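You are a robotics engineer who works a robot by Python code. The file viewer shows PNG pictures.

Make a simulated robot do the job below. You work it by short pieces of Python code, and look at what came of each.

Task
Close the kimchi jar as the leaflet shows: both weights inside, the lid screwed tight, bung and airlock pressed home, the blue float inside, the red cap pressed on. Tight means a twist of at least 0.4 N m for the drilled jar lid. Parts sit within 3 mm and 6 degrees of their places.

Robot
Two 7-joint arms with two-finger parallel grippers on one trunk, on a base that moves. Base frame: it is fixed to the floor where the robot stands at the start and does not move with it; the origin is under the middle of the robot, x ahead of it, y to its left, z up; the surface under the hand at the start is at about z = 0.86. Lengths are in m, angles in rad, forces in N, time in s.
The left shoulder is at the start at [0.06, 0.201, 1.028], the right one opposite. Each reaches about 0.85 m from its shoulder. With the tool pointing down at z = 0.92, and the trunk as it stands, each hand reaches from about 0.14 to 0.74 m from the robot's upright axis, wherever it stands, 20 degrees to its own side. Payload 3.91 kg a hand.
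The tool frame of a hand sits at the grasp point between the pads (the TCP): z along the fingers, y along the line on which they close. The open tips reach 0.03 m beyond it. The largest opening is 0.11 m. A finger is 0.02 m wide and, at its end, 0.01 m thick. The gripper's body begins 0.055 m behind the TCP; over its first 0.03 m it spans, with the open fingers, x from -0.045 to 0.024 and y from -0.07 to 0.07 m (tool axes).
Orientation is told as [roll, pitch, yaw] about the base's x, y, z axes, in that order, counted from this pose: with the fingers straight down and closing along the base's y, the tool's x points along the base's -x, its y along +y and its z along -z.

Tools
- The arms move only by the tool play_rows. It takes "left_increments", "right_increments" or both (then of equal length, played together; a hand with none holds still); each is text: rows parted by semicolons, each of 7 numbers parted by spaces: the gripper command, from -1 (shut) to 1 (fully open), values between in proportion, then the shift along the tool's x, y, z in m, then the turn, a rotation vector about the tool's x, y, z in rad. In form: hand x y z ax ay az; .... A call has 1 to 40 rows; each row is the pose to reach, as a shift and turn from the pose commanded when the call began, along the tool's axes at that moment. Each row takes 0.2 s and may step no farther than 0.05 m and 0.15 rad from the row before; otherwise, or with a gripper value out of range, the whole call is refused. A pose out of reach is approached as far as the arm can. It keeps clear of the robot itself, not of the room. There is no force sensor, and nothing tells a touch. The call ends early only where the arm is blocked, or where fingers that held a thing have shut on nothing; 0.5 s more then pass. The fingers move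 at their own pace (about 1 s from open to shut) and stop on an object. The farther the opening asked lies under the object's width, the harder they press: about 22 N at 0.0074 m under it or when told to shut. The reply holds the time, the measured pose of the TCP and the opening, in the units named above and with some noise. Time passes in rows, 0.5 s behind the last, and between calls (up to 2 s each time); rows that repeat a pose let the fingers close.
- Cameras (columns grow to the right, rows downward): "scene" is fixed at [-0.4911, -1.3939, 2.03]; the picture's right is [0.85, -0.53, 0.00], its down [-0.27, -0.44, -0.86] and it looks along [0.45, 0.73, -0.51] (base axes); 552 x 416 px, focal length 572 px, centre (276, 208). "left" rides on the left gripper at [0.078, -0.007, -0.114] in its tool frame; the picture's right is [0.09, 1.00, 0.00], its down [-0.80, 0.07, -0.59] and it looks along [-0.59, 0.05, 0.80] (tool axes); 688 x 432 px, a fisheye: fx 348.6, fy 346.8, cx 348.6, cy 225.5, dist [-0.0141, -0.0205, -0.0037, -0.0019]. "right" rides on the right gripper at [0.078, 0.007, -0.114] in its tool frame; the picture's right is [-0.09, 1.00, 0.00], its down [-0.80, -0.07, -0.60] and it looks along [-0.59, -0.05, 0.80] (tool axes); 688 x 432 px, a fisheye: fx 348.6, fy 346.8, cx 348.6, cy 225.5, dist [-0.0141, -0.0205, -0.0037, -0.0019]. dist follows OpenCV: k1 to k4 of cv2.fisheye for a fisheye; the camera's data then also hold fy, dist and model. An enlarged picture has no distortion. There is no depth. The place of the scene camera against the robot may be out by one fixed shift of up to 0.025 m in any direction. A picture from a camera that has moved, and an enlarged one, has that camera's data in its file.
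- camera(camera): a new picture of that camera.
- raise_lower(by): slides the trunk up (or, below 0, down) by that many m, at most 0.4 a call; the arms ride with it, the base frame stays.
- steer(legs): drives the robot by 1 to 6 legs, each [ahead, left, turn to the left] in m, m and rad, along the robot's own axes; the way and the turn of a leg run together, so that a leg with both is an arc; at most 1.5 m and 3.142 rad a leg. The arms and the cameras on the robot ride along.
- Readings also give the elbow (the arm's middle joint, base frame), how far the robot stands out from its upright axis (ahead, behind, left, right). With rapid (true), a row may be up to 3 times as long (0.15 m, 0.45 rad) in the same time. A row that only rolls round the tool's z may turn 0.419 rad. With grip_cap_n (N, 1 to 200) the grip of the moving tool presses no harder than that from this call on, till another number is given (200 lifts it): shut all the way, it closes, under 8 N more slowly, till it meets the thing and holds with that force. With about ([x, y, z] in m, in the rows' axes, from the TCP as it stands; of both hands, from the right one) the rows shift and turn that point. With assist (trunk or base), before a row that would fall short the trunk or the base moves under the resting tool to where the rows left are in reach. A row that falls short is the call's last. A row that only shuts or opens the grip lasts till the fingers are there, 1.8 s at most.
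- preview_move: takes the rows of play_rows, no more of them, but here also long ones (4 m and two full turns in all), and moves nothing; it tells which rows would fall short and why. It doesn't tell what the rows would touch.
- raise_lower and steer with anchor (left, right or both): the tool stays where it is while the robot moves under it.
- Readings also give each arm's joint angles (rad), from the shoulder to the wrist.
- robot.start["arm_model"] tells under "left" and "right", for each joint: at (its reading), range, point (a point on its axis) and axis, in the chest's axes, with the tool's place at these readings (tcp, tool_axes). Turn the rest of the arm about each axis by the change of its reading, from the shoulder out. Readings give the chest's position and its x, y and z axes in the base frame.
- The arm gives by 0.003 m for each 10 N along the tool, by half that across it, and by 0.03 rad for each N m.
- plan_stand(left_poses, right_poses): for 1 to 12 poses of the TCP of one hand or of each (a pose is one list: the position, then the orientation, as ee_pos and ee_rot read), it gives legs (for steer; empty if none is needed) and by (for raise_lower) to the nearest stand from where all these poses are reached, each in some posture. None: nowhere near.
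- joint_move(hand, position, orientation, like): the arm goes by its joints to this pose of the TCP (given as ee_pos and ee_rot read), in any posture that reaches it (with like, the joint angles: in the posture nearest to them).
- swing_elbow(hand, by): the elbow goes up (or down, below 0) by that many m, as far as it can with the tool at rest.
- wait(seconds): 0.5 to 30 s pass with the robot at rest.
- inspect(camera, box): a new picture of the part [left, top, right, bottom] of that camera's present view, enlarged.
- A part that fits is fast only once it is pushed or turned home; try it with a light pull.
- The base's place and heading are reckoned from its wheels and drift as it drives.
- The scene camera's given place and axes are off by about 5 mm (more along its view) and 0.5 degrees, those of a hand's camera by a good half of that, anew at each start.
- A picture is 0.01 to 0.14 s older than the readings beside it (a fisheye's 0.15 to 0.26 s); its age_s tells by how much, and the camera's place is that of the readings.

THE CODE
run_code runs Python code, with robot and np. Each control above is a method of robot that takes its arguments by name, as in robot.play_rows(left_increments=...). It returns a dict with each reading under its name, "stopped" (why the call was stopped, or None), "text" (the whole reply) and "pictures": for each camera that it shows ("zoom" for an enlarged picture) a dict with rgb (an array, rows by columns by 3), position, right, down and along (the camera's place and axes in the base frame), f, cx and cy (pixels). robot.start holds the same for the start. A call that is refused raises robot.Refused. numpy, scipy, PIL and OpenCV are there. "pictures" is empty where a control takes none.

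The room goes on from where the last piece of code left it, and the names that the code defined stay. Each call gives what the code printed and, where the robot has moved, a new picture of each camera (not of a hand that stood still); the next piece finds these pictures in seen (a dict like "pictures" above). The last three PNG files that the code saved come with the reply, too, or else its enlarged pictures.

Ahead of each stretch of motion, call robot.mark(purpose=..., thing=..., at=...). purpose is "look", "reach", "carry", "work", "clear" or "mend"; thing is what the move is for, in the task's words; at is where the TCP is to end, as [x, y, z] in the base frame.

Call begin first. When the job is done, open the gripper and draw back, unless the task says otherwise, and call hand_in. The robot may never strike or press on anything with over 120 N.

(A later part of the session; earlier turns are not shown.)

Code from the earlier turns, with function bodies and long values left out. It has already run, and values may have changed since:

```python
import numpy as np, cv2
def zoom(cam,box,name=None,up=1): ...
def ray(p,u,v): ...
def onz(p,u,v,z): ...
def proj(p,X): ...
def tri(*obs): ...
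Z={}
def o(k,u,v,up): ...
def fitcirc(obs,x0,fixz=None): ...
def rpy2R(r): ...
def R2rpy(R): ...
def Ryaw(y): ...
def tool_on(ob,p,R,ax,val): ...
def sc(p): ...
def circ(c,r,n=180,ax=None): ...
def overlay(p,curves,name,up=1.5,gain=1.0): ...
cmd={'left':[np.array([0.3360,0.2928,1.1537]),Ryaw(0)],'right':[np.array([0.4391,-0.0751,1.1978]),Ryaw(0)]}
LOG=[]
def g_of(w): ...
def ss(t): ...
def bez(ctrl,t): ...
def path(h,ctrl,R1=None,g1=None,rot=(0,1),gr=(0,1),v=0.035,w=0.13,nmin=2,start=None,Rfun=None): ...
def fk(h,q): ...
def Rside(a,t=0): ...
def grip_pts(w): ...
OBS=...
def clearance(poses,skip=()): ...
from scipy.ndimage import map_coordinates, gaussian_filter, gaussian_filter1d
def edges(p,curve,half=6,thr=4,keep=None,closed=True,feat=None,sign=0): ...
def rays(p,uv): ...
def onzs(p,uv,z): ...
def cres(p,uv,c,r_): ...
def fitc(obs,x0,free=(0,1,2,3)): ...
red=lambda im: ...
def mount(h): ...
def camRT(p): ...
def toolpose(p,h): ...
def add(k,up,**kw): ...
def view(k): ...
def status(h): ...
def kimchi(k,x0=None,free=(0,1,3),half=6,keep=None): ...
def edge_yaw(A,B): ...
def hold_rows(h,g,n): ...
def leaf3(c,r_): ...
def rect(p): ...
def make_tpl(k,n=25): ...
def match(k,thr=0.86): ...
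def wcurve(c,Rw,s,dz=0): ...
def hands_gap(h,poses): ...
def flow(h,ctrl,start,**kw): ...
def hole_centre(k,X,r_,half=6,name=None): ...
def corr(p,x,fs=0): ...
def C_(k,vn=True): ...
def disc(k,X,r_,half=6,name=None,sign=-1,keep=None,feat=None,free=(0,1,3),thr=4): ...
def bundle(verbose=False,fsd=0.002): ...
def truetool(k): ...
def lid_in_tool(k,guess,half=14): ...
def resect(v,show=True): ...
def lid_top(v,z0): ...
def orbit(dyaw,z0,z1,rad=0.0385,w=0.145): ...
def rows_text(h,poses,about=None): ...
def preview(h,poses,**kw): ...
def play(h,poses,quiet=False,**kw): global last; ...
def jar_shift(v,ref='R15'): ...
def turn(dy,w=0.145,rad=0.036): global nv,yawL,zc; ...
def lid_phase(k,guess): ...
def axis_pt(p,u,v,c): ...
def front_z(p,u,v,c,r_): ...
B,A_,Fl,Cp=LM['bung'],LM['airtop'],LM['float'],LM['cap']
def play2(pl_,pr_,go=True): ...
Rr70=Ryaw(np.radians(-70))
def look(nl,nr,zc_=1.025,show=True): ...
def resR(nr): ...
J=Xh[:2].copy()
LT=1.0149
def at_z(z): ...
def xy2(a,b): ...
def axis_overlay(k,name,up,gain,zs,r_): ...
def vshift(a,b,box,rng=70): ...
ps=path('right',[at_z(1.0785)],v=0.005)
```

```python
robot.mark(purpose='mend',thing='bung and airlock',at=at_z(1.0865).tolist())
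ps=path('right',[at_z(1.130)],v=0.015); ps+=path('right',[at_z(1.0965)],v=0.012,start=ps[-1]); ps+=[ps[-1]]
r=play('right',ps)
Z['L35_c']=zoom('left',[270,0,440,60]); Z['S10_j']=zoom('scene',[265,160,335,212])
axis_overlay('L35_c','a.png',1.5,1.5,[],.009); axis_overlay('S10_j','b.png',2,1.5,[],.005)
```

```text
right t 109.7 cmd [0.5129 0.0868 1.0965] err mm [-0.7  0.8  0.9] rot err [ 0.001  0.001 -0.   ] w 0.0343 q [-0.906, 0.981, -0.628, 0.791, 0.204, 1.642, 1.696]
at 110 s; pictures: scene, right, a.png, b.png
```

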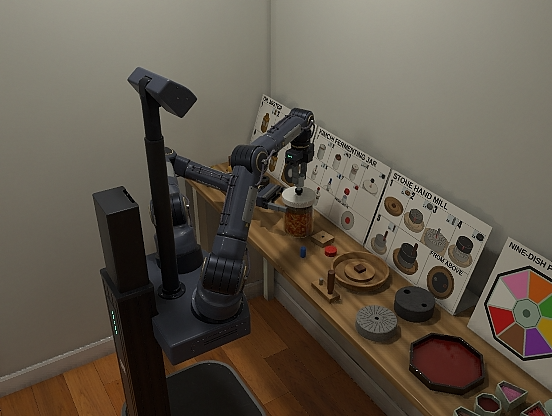

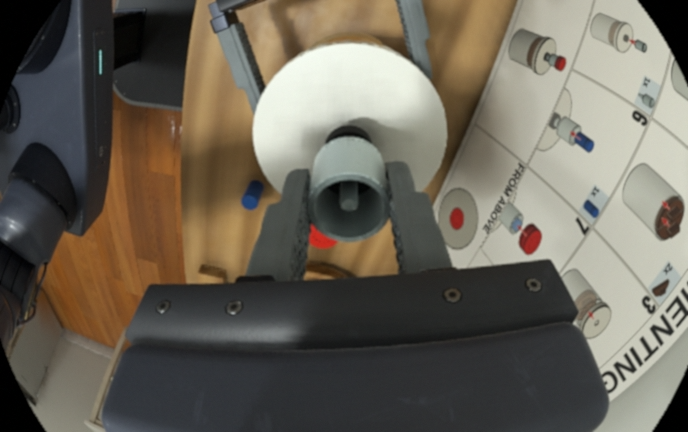

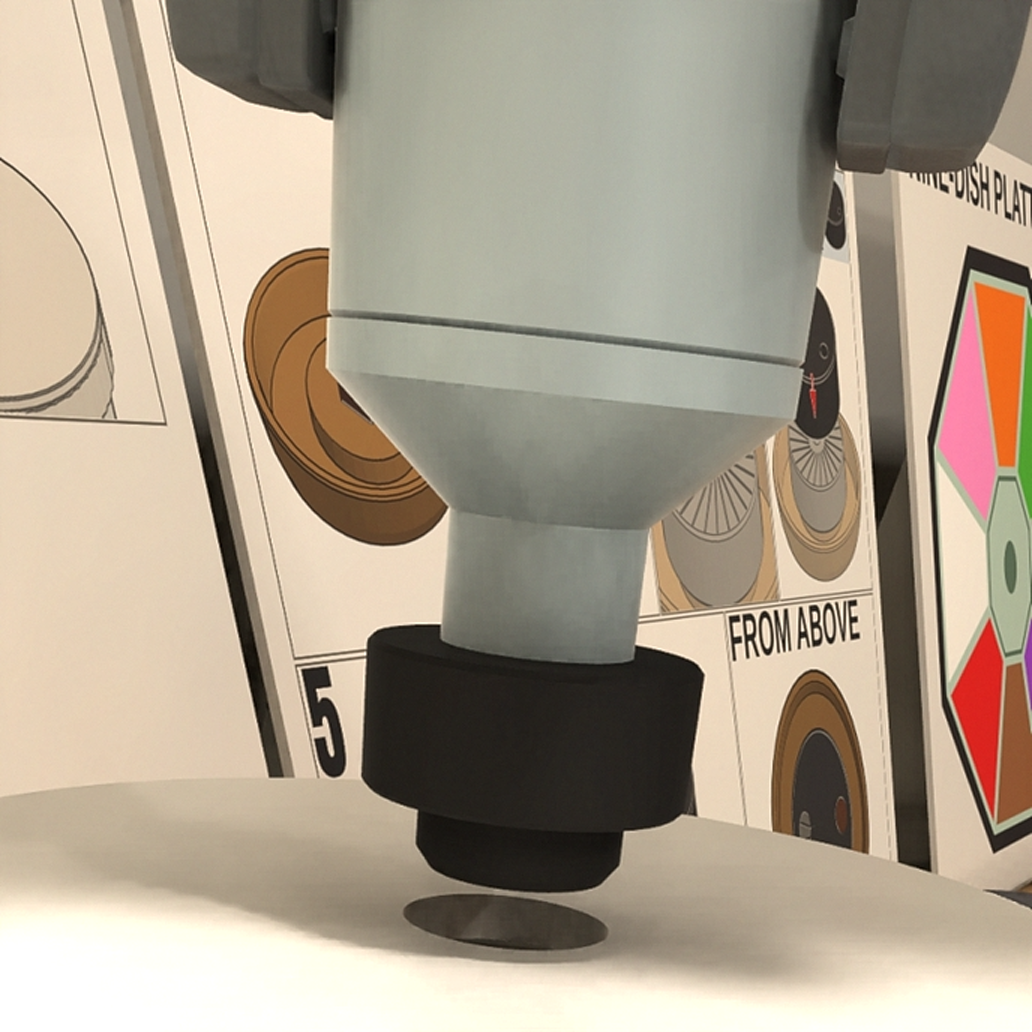

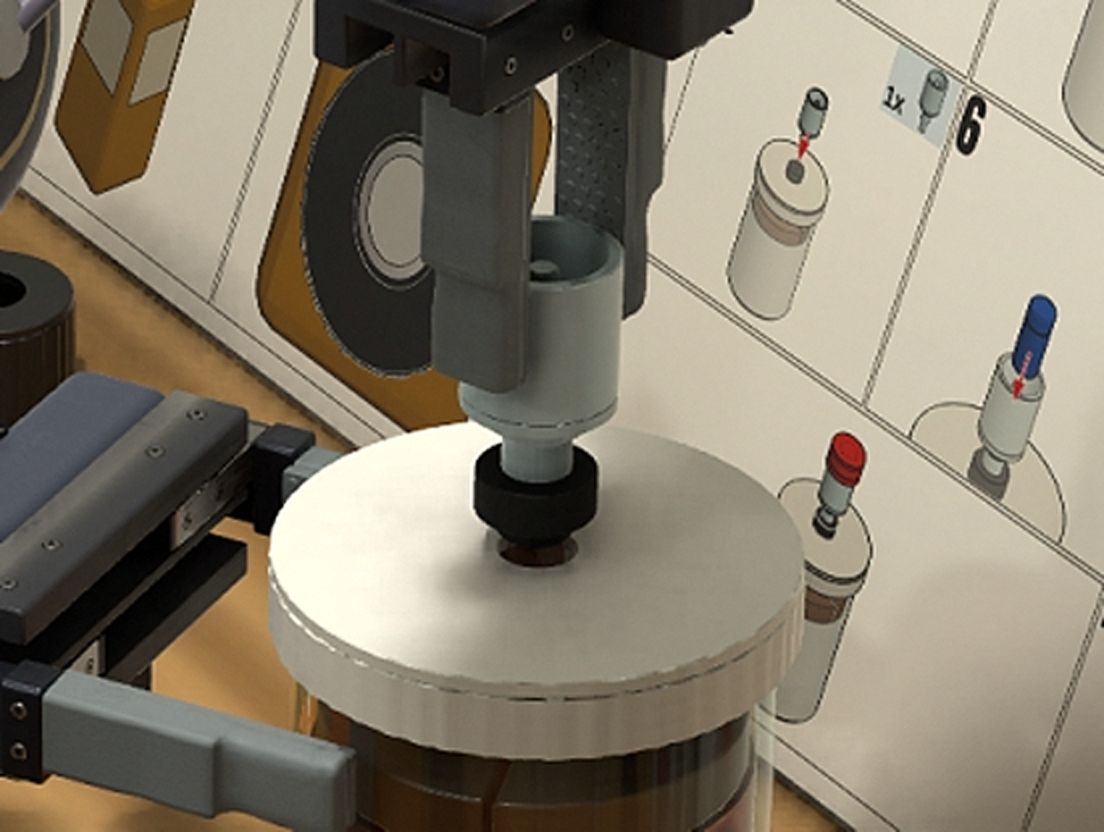

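```python
c0=cmd['right'][0]+[0.0007,-0.0002,-0.001]
ps=[(c0,Rr70,-1)]; ps+=path('right',[np.array([c0[0],c0[1],1.0862])],v=0.004,start=ps[-1])
r=play('right',ps)
Z['L35_d']=zoom('left',[270,0,440,60]); overlay(Z['L35_d'],[],'a.png',1,1.5); print('at no press',vshift('L35_a','L35_d',[400,730,640,830]))
r=play('right',path('right',[at_z(1.0785)],v=0.004))
Z['L35_e']=zoom('left',[270,0,440,60]); overlay(Z['L35_e'],[],'b.png',1,1.5); print('pressed',vshift('L35_a','L35_e',[400,730,640,830]))
```

```text
right t 111.1 cmd [0.5136 0.0866 1.0862] err mm [-1.  -0.1  2.5] rot err [ 0.001  0.    -0.   ] w 0.0343 q [-0.909, 0.979, -0.627, 0.826, 0.202, 1.609, 1.693]
at no press (-3, -10, 0.92)
right t 112.4 cmd [0.5136 0.0866 1.0785] err mm [-1.6 -0.3  7.7] rot err [ 0.001 -0.003  0.005] w 0.0346 q [-0.908, 0.981, -0.625, 0.829, 0.202, 1.602, 1.689]
pressed (0, 0, 0.99)
at 112 s; pictures: scene, right, a.png, b.png
```

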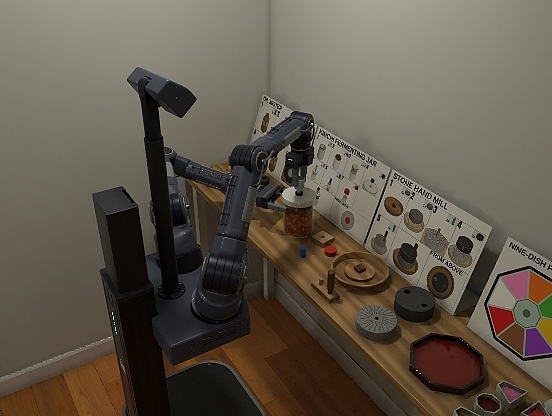

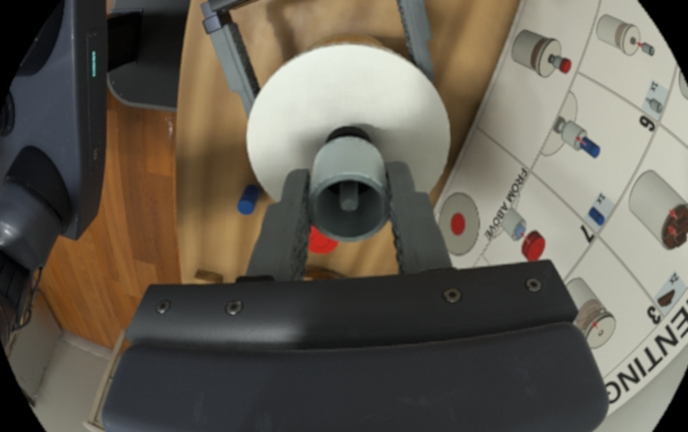

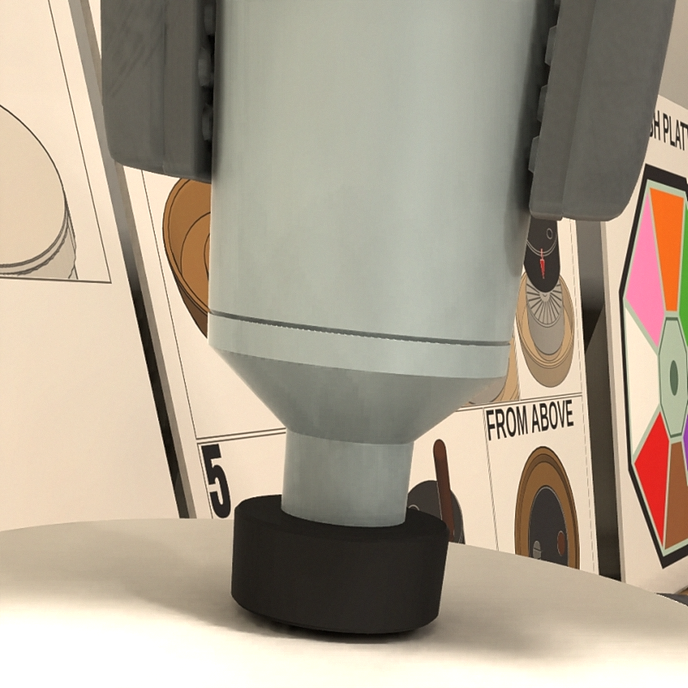

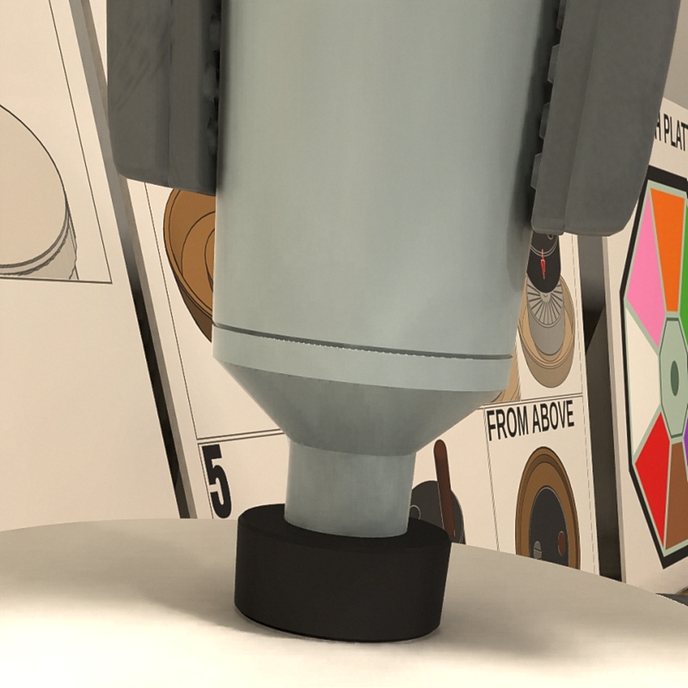

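```python
robot.mark(purpose='work',thing='bung and airlock',at=at_z(1.0878).tolist())
c0=at_z(1.085)+[-0.0002,-0.0001,0]
r=play('right',path('right',[c0],v=0.003))
r=play('right',[(c0,Rr70,-1)]*4,grip_cap_n=1)
def chk(k):
    Z[k]=zoom('left',[270,0,440,60]); print(k,'collar',vshift('L35_e',k,[400,730,640,830]),'finger',vshift('L35_e',k,[790,200,860,350]))
chk('L35_f')
r=play('right',[(at_z(z_),Rr70,-1) for z_ in(1.0858,1.0866,1.0873)]); chk('L35_g'); overlay(Z['L35_g'],[],'a.png',1,1.5)
```

```text
right t 113.5 cmd [0.5134 0.0865 1.085 ] err mm [-1.1 -0.2  1.2] rot err [0.002 0.004 0.002] w 0.0343 q [-0.906, 0.981, -0.625, 0.826, 0.202, 1.607, 1.691]
right t 114.5 cmd [0.5134 0.0865 1.085 ] err mm [-0.9 -0.2  1.1] rot err [ 0.001  0.007 -0.001] w 0.0353 q [-0.904, 0.986, -0.625, 0.819, 0.202, 1.616, 1.695]
L35_f collar (0, -1, 0.99) finger (-1, 7, 0.97)
right t 115.5 cmd [0.5134 0.0865 1.0873] err mm [ 0.  -0.9  1.4] rot err [-0.     0.004 -0.   ] w 0.0351 q [-0.904, 0.986, -0.625, 0.813, 0.202, 1.62, 1.695]
L35_g collar (0, -1, 0.99) finger (0, 6, 0.95)
at 115 s; pictures: scene, left, a.png
```

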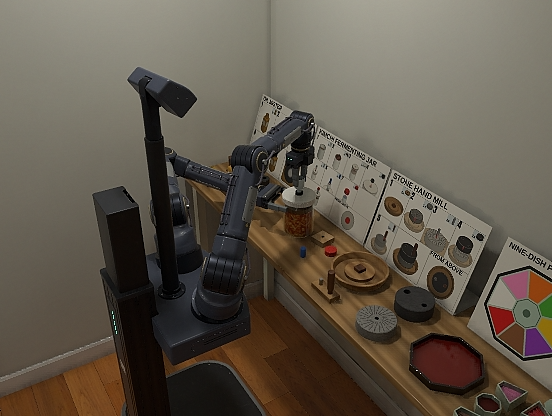

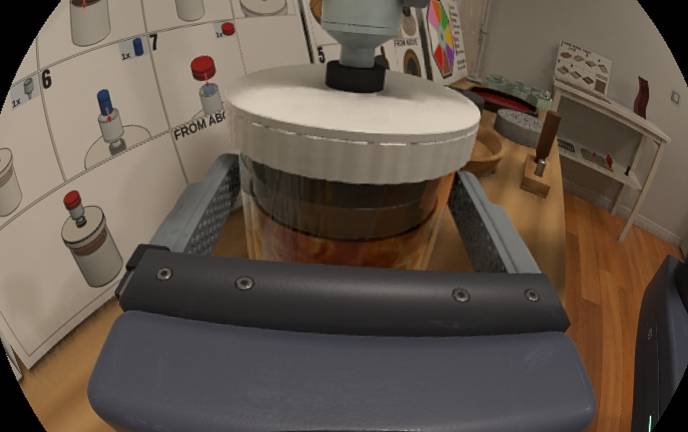

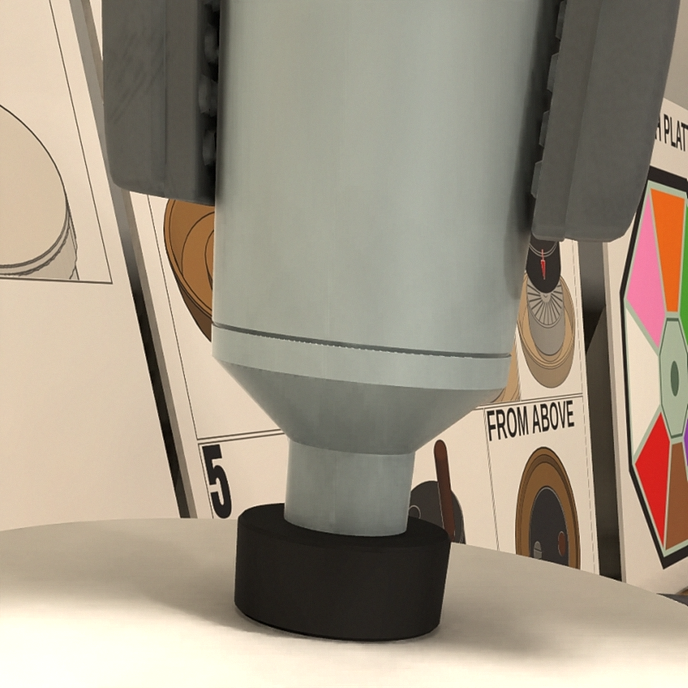

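```python
r=play('right',[(at_z(z_),Rr70,-1) for z_ in(1.0878,1.0881)]); chk('L35_h'); overlay(Z['L35_h'],[],'a.png',1,1.5)
```

```text
right t 115.9 cmd [0.5134 0.0865 1.0881] err mm [-2.   0.3 -0.1] rot err [-0.     0.004 -0.   ] w 0.0351 q [-0.906, 0.983, -0.625, 0.817, 0.201, 1.62, 1.695]
L35_h collar (1, -14, 0.89) finger (0, -8, 0.97)
at 116 s; pictures: scene, a.png
```

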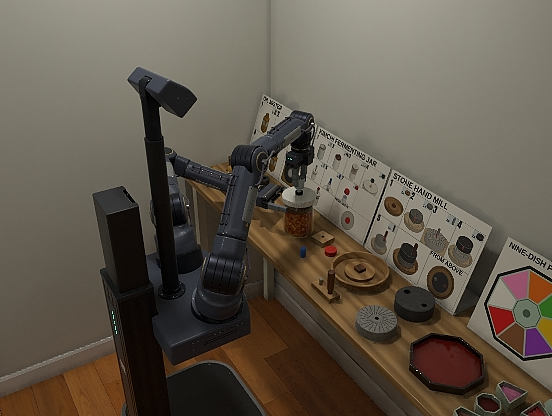

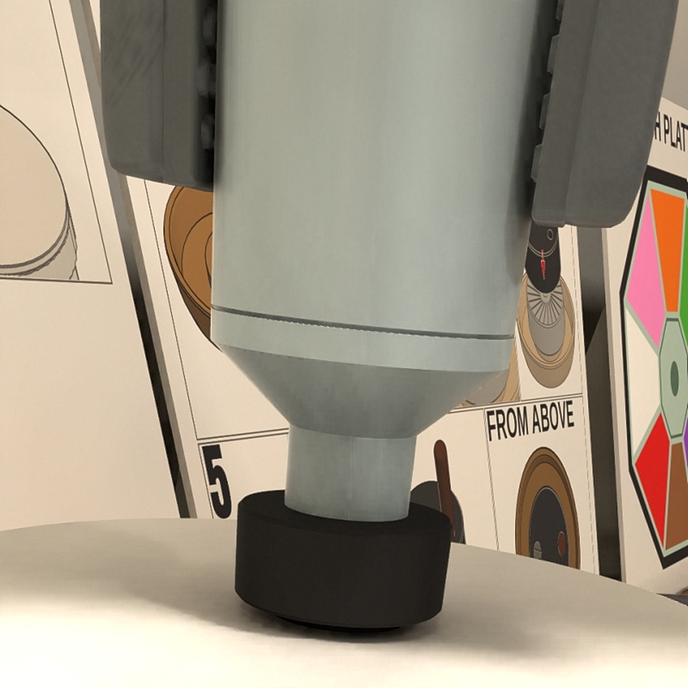

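```python
def edge_x(k,xn,yn,hw=0.008):
    p=Z[k]; g=cv2.cvtColor(p['rgb'],cv2.COLOR_RGB2GRAY).astype(float); xs=np.linspace(xn-hw,xn+hw,401)
    pr=np.mean([map_coordinates(g,[np.full(401,(yn+dy)*p['f']+p['cy']-.5),xs*p['f']+p['cx']-.5],order=3) for dy in np.linspace(-.002,.002,9)],0)
    d=np.abs(gaussian_filter1d(pr,12,order=1)); return xs[d.argmax()]
def nrm(k,u,v): p=Z[k]; return (u-p['cx'])/p['f'],(v-p['cy'])/p['f']
pts={'bungL':(236,570),'bungR':(445,580),'cupL':(214,270),'cupR':(521,290)}
dep=(np.array([*J,1.02])-C_('L35_z')['position'])@C_('L35_z')['along']
ref={n:edge_x('L35_e',*nrm('L35_e',*uv)) for n,uv in pts.items()}
for k in ['L32_z','L32_z2','L33_z','L33_z2','L34_z','L34_z2','L35_a','L35_b','L35_d','L35_e','L35_f','L35_g','L35_h']:
    print(k,{n:round((edge_x(k,*nrm('L35_e',*uv))-ref[n])*dep*1000,2) for n,uv in pts.items() if n[0]=='b' or k>'L34'})
Z['L35_i']=zoom('left',[270,0,440,60]); print(vshift('L35_h','L35_i',[400,710,640,810]))
for l in LOG[-14:]: print(l[1]['clock'],l[0]['right'][0],l[1]['right_ee_pos'],l[1]['chest position'])
```

```text
L32_z {'bungL': np.float64(-0.5), 'bungR': np.float64(-0.96)}
L32_z2 {'bungL': np.float64(-0.01), 'bungR': np.float64(0.14)}
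L33_z {'bungL': np.float64(-0.03), 'bungR': np.float64(0.12)}
L33_z2 {'bungL': np.float64(-0.03), 'bungR': np.float64(0.12)}
L34_z {'bungL': np.float64(-0.01), 'bungR': np.float64(0.12), 'cupL': np.float64(0.06), 'cupR': np.float64(-0.07)}
L34_z2 {'bungL': np.float64(-0.56), 'bungR': np.float64(-0.4), 'cupL': np.float64(-0.81), 'cupR': np.float64(-0.15)}
L35_a {'bungL': np.float64(0.01), 'bungR': np.float64(0.08), 'cupL': np.float64(0.07), 'cupR': np.float64(0.07)}
L35_b {'bungL': np.float64(-0.05), 'bungR': np.float64(0.01), 'cupL': np.float64(-0.15), 'cupR': np.float64(-0.1)}
L35_d {'bungL': np.float64(-0.47), 'bungR': np.float64(-0.4), 'cupL': np.float64(-0.66), 'cupR': np.float64(-0.08)}
L35_e {'bungL': np.float64(0.0), 'bungR': np.float64(0.0), 'cupL': np.float64(0.0), 'cupR': np.float64(0.0)}
L35_f {'bungL': np.float64(0.0), 'bungR': np.float64(-0.06), 'cupL': np.float64(-0.09), 'cupR': np.float64(-0.48)}
L35_g {'bungL': np.float64(0.0), 'bungR': np.float64(-0.06), 'cupL': np.float64(-0.07), 'cupR': np.float64(-0.48)}
L35_h {'bungL': np.float64(-0.05), 'bungR': np.float64(-0.06), 'cupL': np.float64(-0.24), 'cupR': np.float64(0.01)}
(0, 0, 1.0)
99.0 [0.5134 0.0861 1.105 ] [0.5126, 0.0854, 1.1063] [0.0021, 0.0027, 1.0283]
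100.7 [0.5129 0.0868 1.0816] [0.5117, 0.0866, 1.0871] [0.0018, 0.0027, 1.0285]
101.2 [0.5129 0.0868 1.0862] [0.5119, 0.0869, 1.0871] [0.002, 0.0027, 1.0282]
102.5 [0.5129 0.0868 1.0925] [0.512, 0.0861, 1.0923] [0.002, 0.0027, 1.0283]
104.1 [0.5129 0.0868 1.104 ] [0.5128, 0.0853, 1.1042] [0.002, 0.0027, 1.0283]
105.8 [0.5129 0.0868 1.0785] [0.5115, 0.0868, 1.0856] [0.0019, 0.0013, 1.0274]
106.9 [0.5129 0.0868 1.0887] [0.512, 0.0862, 1.0898] [0.0015, 0.0026, 1.028]
109.7 [0.5129 0.0868 1.0965] [0.5122, 0.0876, 1.0974] [0.0016, 0.0026, 1.0281]
111.1 [0.5136 0.0866 1.0862] [0.5126, 0.0865, 1.0887] [0.0014, 0.0026, 1.0282]
112.4 [0.5136 0.0866 1.0785] [0.512, 0.0863, 1.0862] [-0.0002, 0.0011, 1.0286]
113.5 [0.5134 0.0865 1.085 ] [0.5123, 0.0863, 1.0862] [0.0003, 0.0013, 1.0283]
114.5 [0.5134 0.0865 1.085 ] [0.5125, 0.0863, 1.0861] [0.0006, 0.0001, 1.0272]
115.5 [0.5134 0.0865 1.0873] [0.5134, 0.0856, 1.0887] [0.0009, 0.0003, 1.0272]
115.9 [0.5134 0.0865 1.0881] [0.5114, 0.0868, 1.088] [0.0009, 0.0003, 1.0272]
at 116 s; pictures: 285_zoom.png
```

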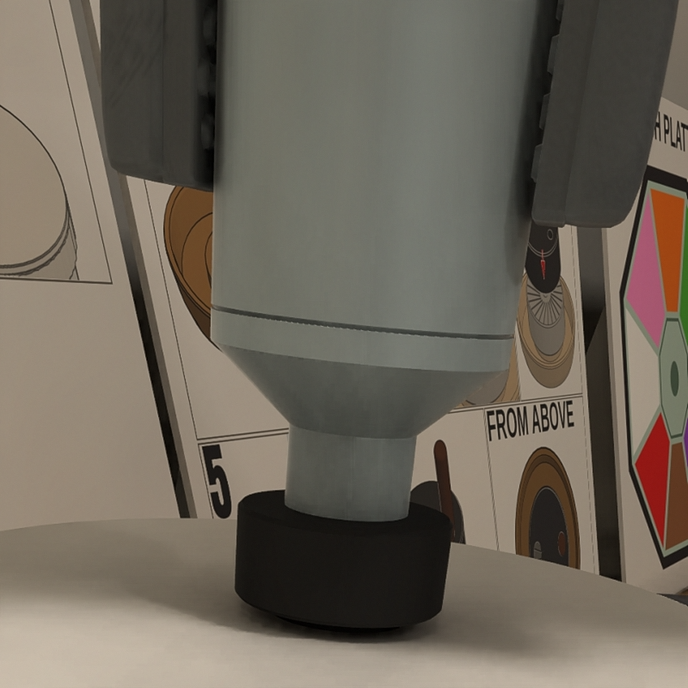

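```python
def sig(k): Z[k]=zoom('left',[270,0,440,60]); print(k,{n:round(float((edge_x(k,*nrm('L35_e',*uv))-ref[n])*dep*1000),2) for n,uv in pts.items()},'collar',vshift('L35_e',k,[400,730,640,830]))
robot.mark(purpose='mend',thing='bung and airlock',at=at_z(1.086).tolist())
ps=[(cmd['right'][0],Rr70,-1)]*2+path('right',[at_z(1.122)],v=0.014)
ps+=path('right',[np.array([0.5136,0.0866,1.10]),np.array([0.5136,0.0866,1.095]),np.array([0.5136,0.0866,1.0865])],v=0.007,start=ps[-1])
r=play('right',ps,grip_cap_n=200); sig('L35_j')
r=play('right',path('right',[at_z(1.0785)],v=0.004)); sig('L35_k'); overlay(Z['L35_k'],[],'a.png',1,1.5)
```

```text
right t 119.1 cmd [0.5136 0.0866 1.0865] err mm [-0.6 -0.1  2.3] rot err [-0.001  0.006 -0.   ] w 0.0342 q [-0.901, 0.986, -0.618, 0.813, 0.195, 1.62, 1.698]
L35_j {'bungL': -0.47, 'bungR': -0.45, 'cupL': -0.74, 'cupR': -1.18} collar (-15, -24, 0.82)
right t 120.2 cmd [0.5136 0.0866 1.0785] err mm [-0.9 -0.8  7.4] rot err [0.    0.    0.001] w 0.0342 q [-0.904, 0.983, -0.618, 0.824, 0.195, 1.607, 1.695]
L35_k {'bungL': -0.01, 'bungR': -0.07, 'cupL': -0.04, 'cupR': -0.41} collar (0, 0, 0.99)
at 120 s; pictures: scene, a.png
```

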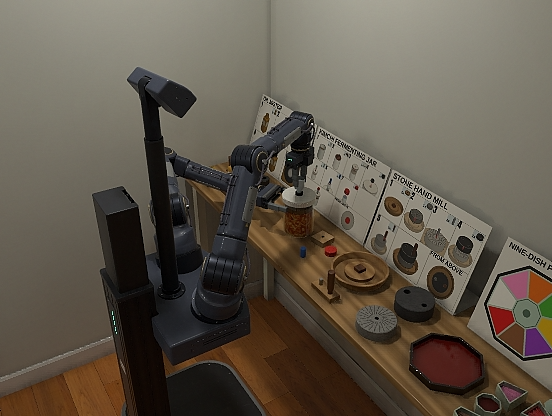

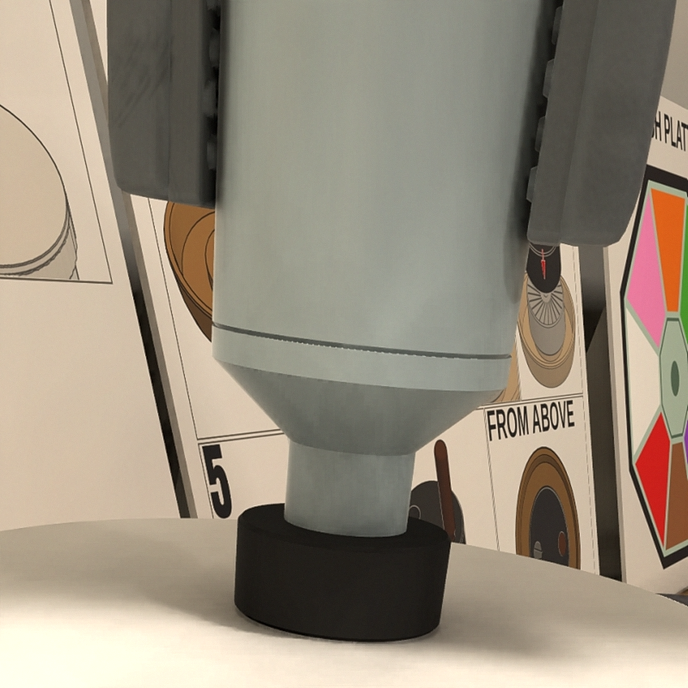

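```python
AT=1.026+0.0535; OBS['air']=(*J,.018,AT); g=g_of(0.052)
c0=at_z(1.083)
robot.mark(purpose='clear',thing='airlock',at=at_z(1.125).tolist())
r=play('right',[(at_z(1.081),Rr70,-1),(c0,Rr70,-1),(c0,Rr70,g)]); sig('L35_l')
pre=np.array([Fl[0]+0.0018,Fl[1]+0.002,0.955]); p0=c0
ps=path('right',[p0+[0,0,0.05],p0+[0,-0.01,0.07],p0+[-0.01,-0.05,0.06],pre+[0,0,0.13],pre+[0,0,0.06],pre],g1=g_of(0.042),gr=(0.5,.9),v=0.035)
for q in ps: c=clearance([q]); print(np.round(q[0],3),c['lid'],c['air'],end='; ')
print(clearance([(pre-[0,0,.035],Rr70,g_of(.042))]),hands_gap('right',ps+[(pre-[0,0,.035],Rr70,g_of(.042))]))
if r['right_gripper_width']>0.046 and clearance(ps)['air']>0.005 and 'every row' in preview('right',ps)['text']:
    robot.mark(purpose='reach',thing='blue float',at=[pre[0],pre[1],0.92])
    r=play('right',ps); t,R=status('right'); sig('L35_m')
    Z['R30_f']=zoom('right',[290,95,410,215],'a.png'); Z['S11_f']=zoom('scene',[268,215,338,267]); Z['S11_j']=zoom('scene',[265,160,335,212])
    overlay(C_('S11_f'),[circ(Fl,.01,30),grip_pts(r['right_gripper_width'])[:72]@R.T+t],'b.png',2,1.4)
```

```text
right t 121.3 cmd [0.5136 0.0866 1.083 ] err mm [0.2 0.1 0.3] rot err [-0.003  0.001  0.002] w 0.0522 q [-0.904, 0.984, -0.616, 0.829, 0.194, 1.604, 1.695]
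L35_l {'bungL': 0.02, 'bungR': -0.07, 'cupL': 0.09, 'cupR': -0.39} collar (0, -1, 0.98)
[0.514 0.086 1.094] 0.0484 0.0075; [0.513 0.083 1.114] 0.0692 0.0098; [0.505 0.061 1.131] 0.0862 0.0219; [0.492 0.033 1.124] 0.0783 0.0199; [0.479 0.009 1.108] 0.0629 0.0369; [ 0.466 -0.013  1.088] 0.0467 0.0589; [ 0.455 -0.031  1.065] 0.0438 0.066; [ 0.446 -0.046  1.039] 0.0562 0.0684; [ 0.44  -0.056  1.009] 0.0598 0.0744; [ 0.437 -0.059  0.982] 0.0445 0.0742; [ 0.437 -0.06   0.964] 0.0395 0.0748; [ 0.437 -0.06   0.955] 0.0394 0.0749; {'jar': 0.037, 'float': 0.0122, 'cap': 0.051, 'handle': 0.1486, 'lid': 0.0313, 'oil': 0.3647, 'bung': 0.0789, 'stand': 0.0421, 'air': 0.0749, 'table': 0.03, 'leaf': 0.1607} 0.048
12 rows: every row is in reach
right t 124.0 cmd [ 0.4368 -0.0599  0.955 ] err mm [-0.4 -0.5  0.7] rot err [0.001 0.004 0.002] w 0.0431 q [-0.939, 0.675, -0.7, 1.733, 0.106, 0.983, 1.487]
right tool by camera [ 0.4358 -0.0599  0.9545] minus cmd mm [-1.1  0.  -0.5] rot [0.001  0.0042 0.0001]
L35_m {'bungL': 0.02, 'bungR': -0.07, 'cupL': 0.08, 'cupR': -0.36} collar (0, -1, 0.99)
at 124 s; pictures: scene, right, left, a.png, b.png
```

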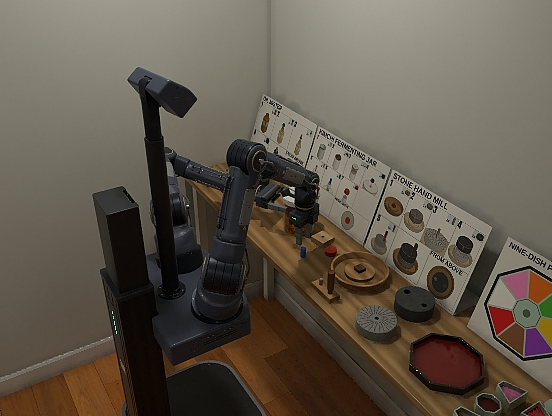

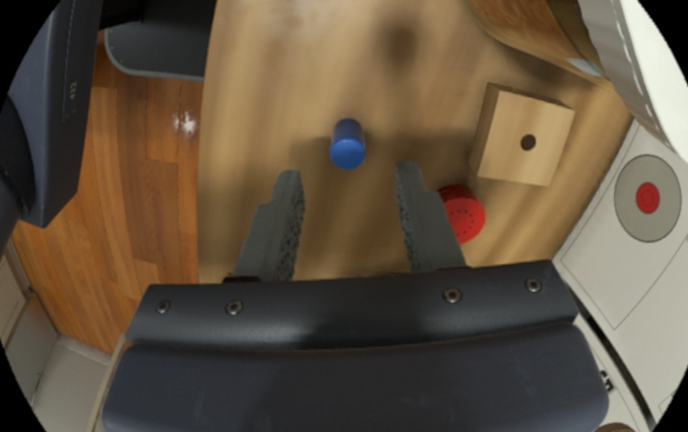

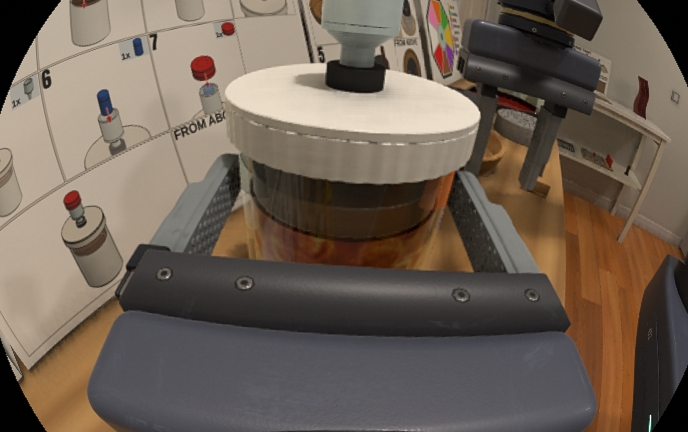

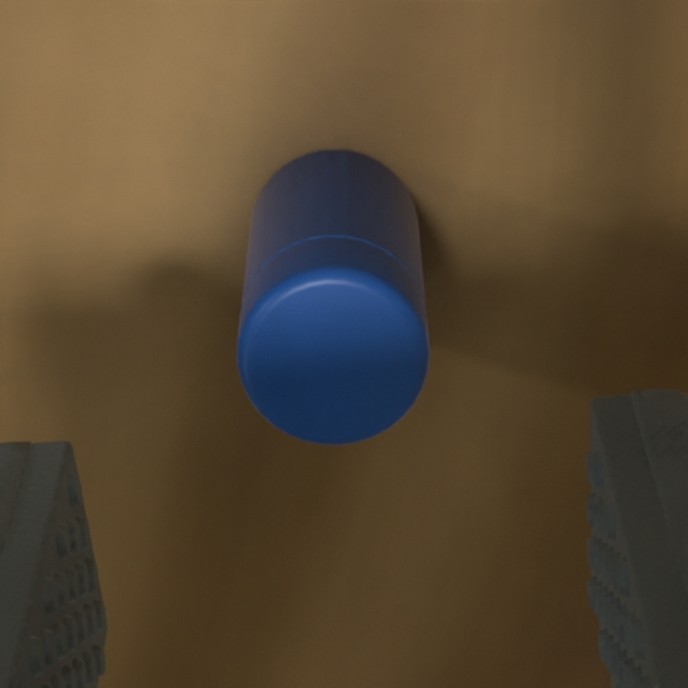

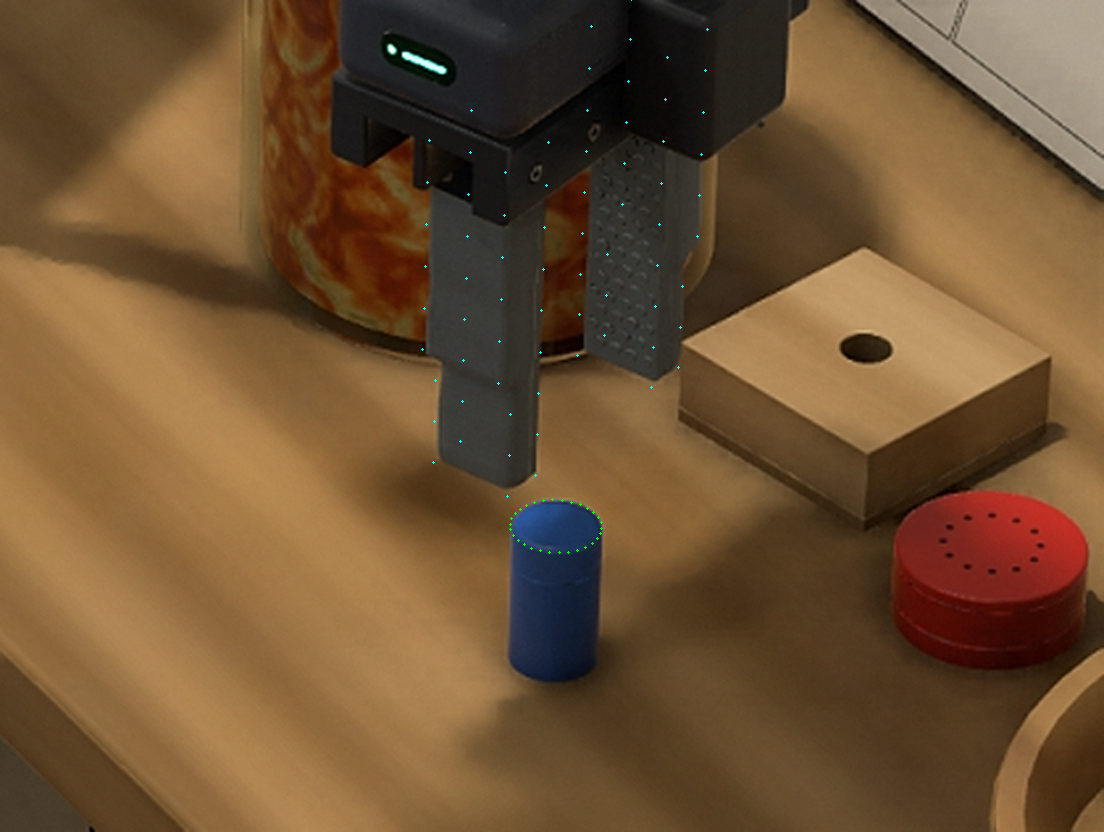

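```python
p=C_('R30_f'); x=disc('R30_f',onz(p,333,358,Fl[2]-.002),.01,8,sign=-1,keep=lambda X,uv:uv[1]>340,feat=lambda im:im[...,2]-im[...,0]); loc=R.T@(x[0][:3]-t); print(x,loc)
assert np.linalg.norm(loc[:2])<0.003
tgt=cmd['right'][0]+Rr70@np.array([loc[0],loc[1],0]); tgt[2]=0.9195
robot.mark(purpose='reach',thing='blue float',at=tgt.tolist())
ps=path('right',[tgt],g1=g_of(0.032),v=0.016); ps+=[(tgt,Rr70,-1)]*2
r=play('right',ps,grip_cap_n=10); OBS.pop('float')
Z['R31_f']=zoom('right',[290,110,410,230])
if 0.017<r['right_gripper_width']<0.022:
    hov=np.array([0.5130,0.0866,AT+0.0595+0.005]); p0=tgt
    ps=path('right',[p0+[0,0,0.12],p0+[0,0,0.2],p0+[0.01,0.02,0.27],hov+[0,0,0.04],hov+[0,0,0.02],hov],v=0.035)
    for q in ps: print(round(np.linalg.norm(q[0][:2]-J),3),round(q[0][2]-.0595,3),end='; ')
    if 'every row' in preview('right',ps)['text']:
        robot.mark(purpose='carry',thing='blue float',at=[hov[0],hov[1],1.11])
        r=play('right',ps); status('right'); print(r['text'])
        look(36,32); resR(32); Z['L36_z']=zoom('left',[190,0,530,12]); overlay(Z['L36_z'],[],'a.png',1.5,1.5); overlay(Z['R32_lid'],[],'b.png',1.5,1.1)
        Z['S12_j']=zoom('scene',[265,150,335,202],'c.png',2)
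```

```text
(array([ 0.4348, -0.0593,  0.8944,  0.0098]), 0.24, 51) [ 0.0008 -0.0005  0.0602]
right t 126.6 cmd [ 0.4361 -0.0594  0.9195] err mm [-0.1 -0.3  0.3] rot err [-0.004  0.001  0.002] w 0.0184 q [-0.902, 0.737, -0.674, 1.773, 0.129, 0.881, 1.471]
0.163 0.871; 0.163 0.894; 0.162 0.929; 0.16 0.963; 0.156 0.997; 0.147 1.03; 0.131 1.061; 0.107 1.085; 0.077 1.102; 0.043 1.109; 0.014 1.106; 0.001 1.094; 0.002 1.085; 13 rows: every row is in reach
right t 129.7 cmd [0.513  0.0866 1.144 ] err mm [-2.   0.2  0.9] rot err [-0.004  0.001  0.002] w 0.0184 q [-0.874, 1.007, -0.637, 0.576, 0.218, 1.824, 1.71]
right tool by camera [0.5115 0.0862 1.1455] minus cmd mm [-1.5 -0.4  1.5] rot [-0.0049  0.0019 -0.0002]
clock: 129.7
left_ee_pos: [0.4876, 0.1272, 0.9729]
left_ee_rot: [0.945, 1.57, 3.043]
left_gripper_width: 0.1038
left_joint angles: [-1.939, -1.173, -1.937, 2.03, -2.428, -0.351, -2.365]
left_elbow: [0.1709, 0.5194, 1.0512]
right_ee_pos: [0.511, 0.0868, 1.1449]
right_ee_rot: [-0.002, -0.003, -1.22]
right_gripper_width: 0.0184
right_joint angles: [-0.874, 1.007, -0.637, 0.576, 0.218, 1.824, 1.71]
right_elbow: [0.243, -0.0595, 1.2738]
right joints allow a turn about the tool's z of: [1.396, -4.887]
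trunk travel left (down, up): [-0.472, 0.118]
robot x, y, heading: [-0.0033, -0.0016, -0.0]
stands out: [0.573, 0.287, 0.595, 0.297]
chest position: [0.0009, 0.0002, 1.0269]
chest axes: [[1.0, 0.0, -0.0017], [0.0, 1.0, -0.0018], [0.0017, 0.0018, 1.0]]
L36 n 15 rms 0.47 [-0.6 -0.6 -1.1] [ 0.8  0.3 -0.7]
R32 n 12 rms 0.58 [-0.4 -1.3 -1.3] [-1.   0.4  0.3]
at 130 s; pictures: scene, right, left, a.png, b.png, c.png
```

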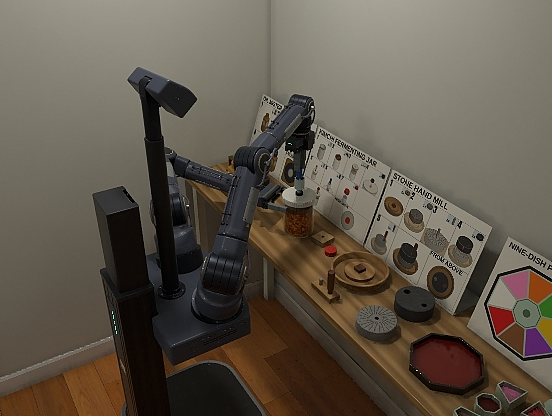

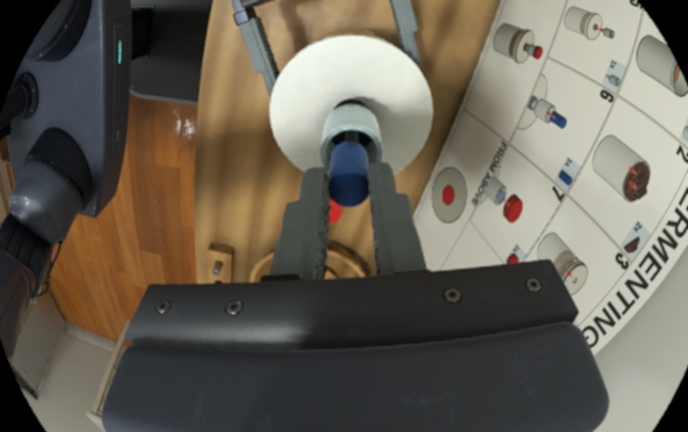

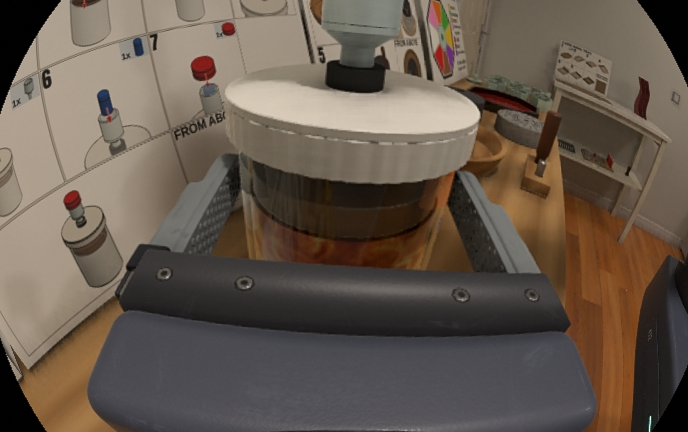

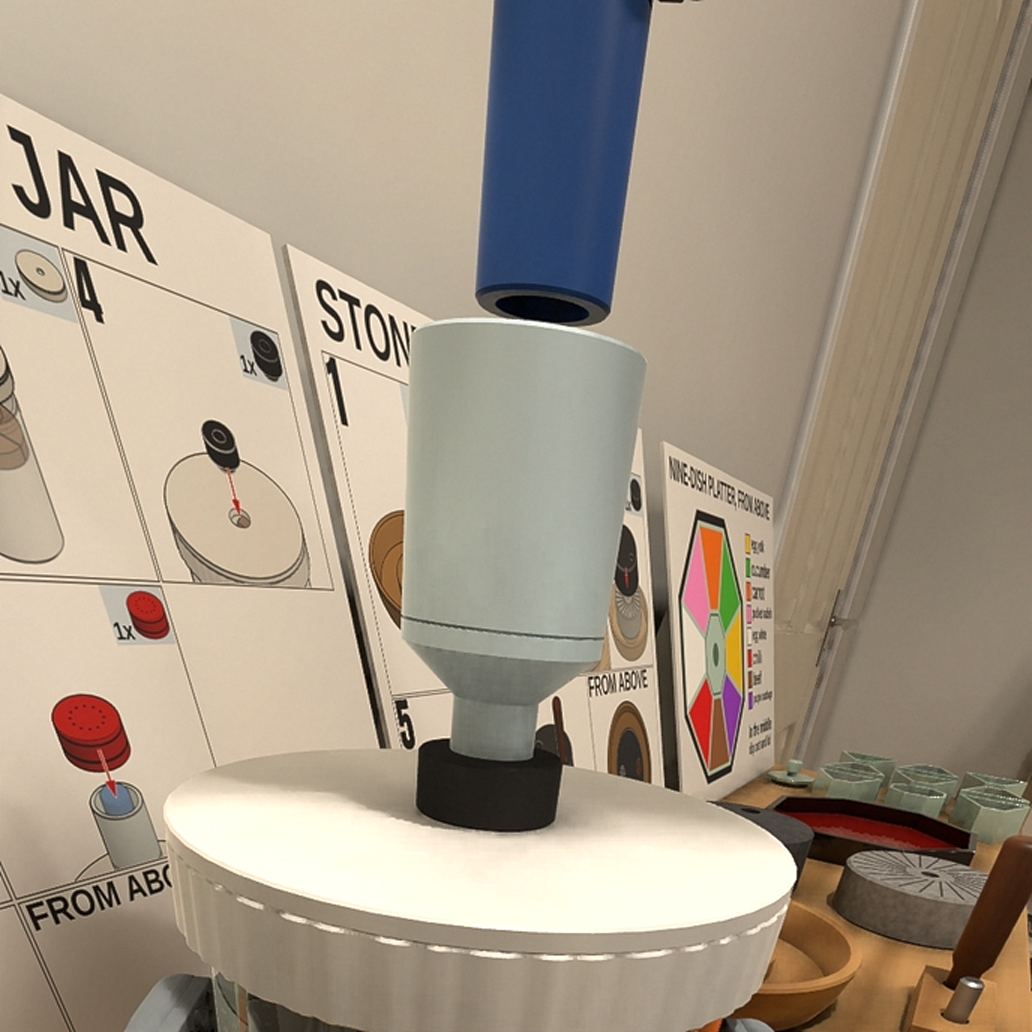

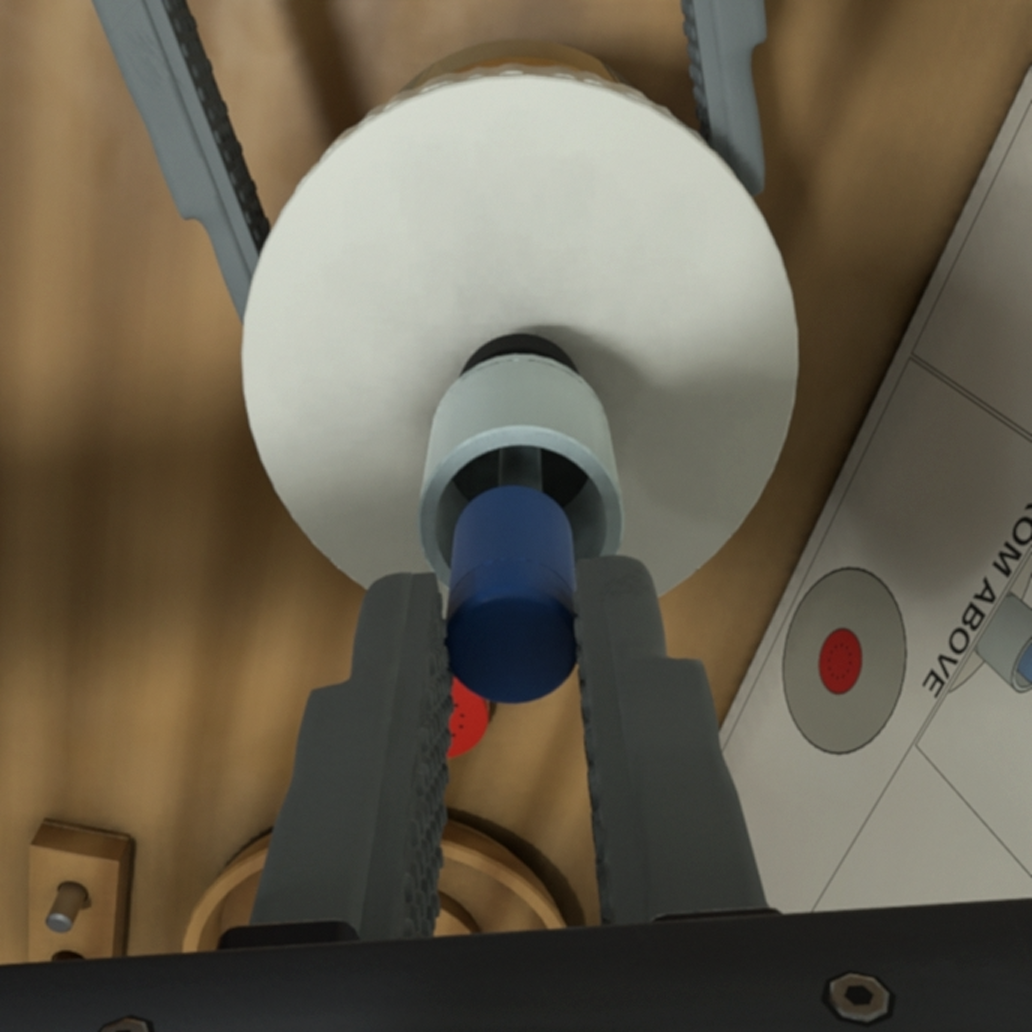

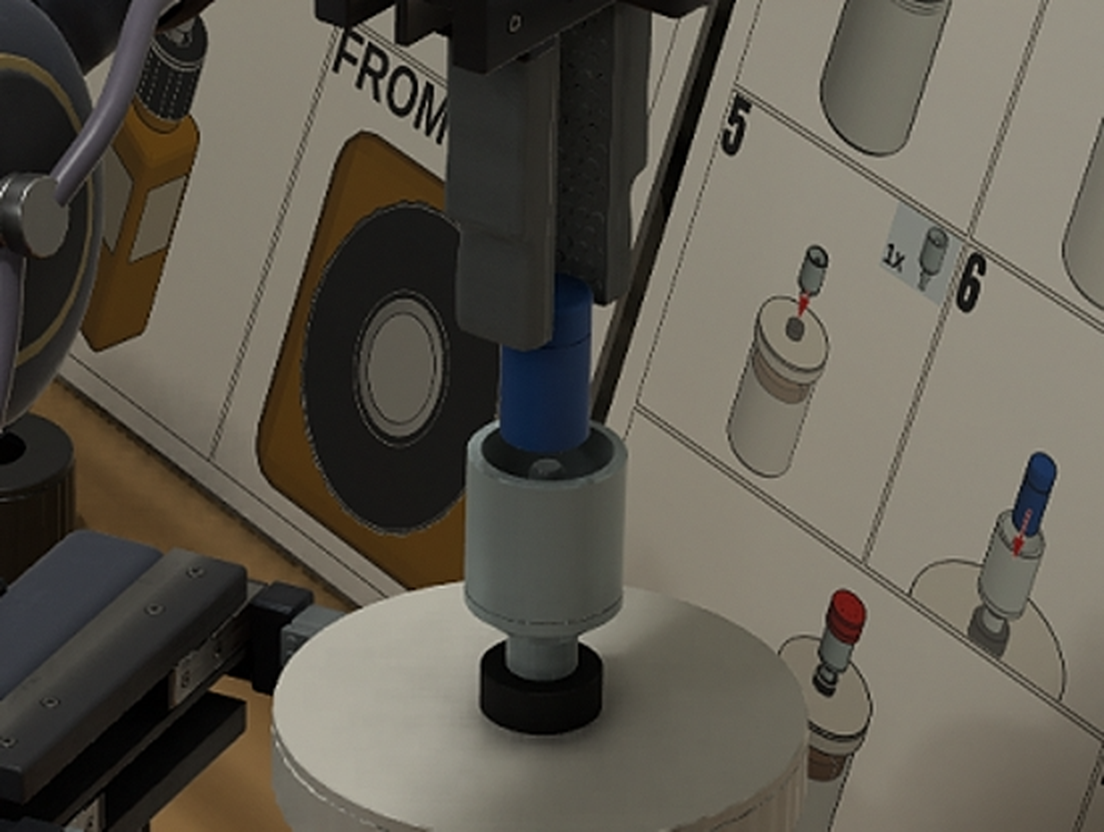

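```python
pl,ps_=C_('L36_z'),C_('S12_j')
Xa=xy2((pl,528/1.5,349/1.5),(ps_,547.5/2,452/2)); Xf=xy2((pl,543.5/1.5,304/1.5),(ps_,544/2,428/2)); print(Xa,Xf-Xa)
t,R=truetool('R32_lid'); print(t,'tip over rim',t[2]-.0295-Xa[2])
d=Xa-Xf; assert np.linalg.norm(d[:2])<0.003
c0=cmd['right'][0]+[d[0]*.85,d[1]*.85,-0.002]; tgt=np.array([c0[0],c0[1],1.1105])
ps=[(c0,Rr70,-1)]; ps+=path('right',[tgt],v=0.008,start=ps[-1])
r=play('right',ps)
Z['L36_y']=zoom('left',[230,0,490,8]); overlay(Z['L36_y'],[],'a.png',1.5,1.5)
```

```text
[0.5123 0.0845 1.0812] [-0.0015 -0.0006  0.0048]
[0.511  0.0848 1.1443] tip over rim 0.03362560477062693
right t 131.4 cmd [0.5143 0.0871 1.1105] err mm [-1.8 -0.2  0.3] rot err [-0.004  0.003  0.002] w 0.0184 q [-0.897, 0.995, -0.637, 0.719, 0.209, 1.703, 1.698]
at 131 s; pictures: scene, right, left, a.png
```

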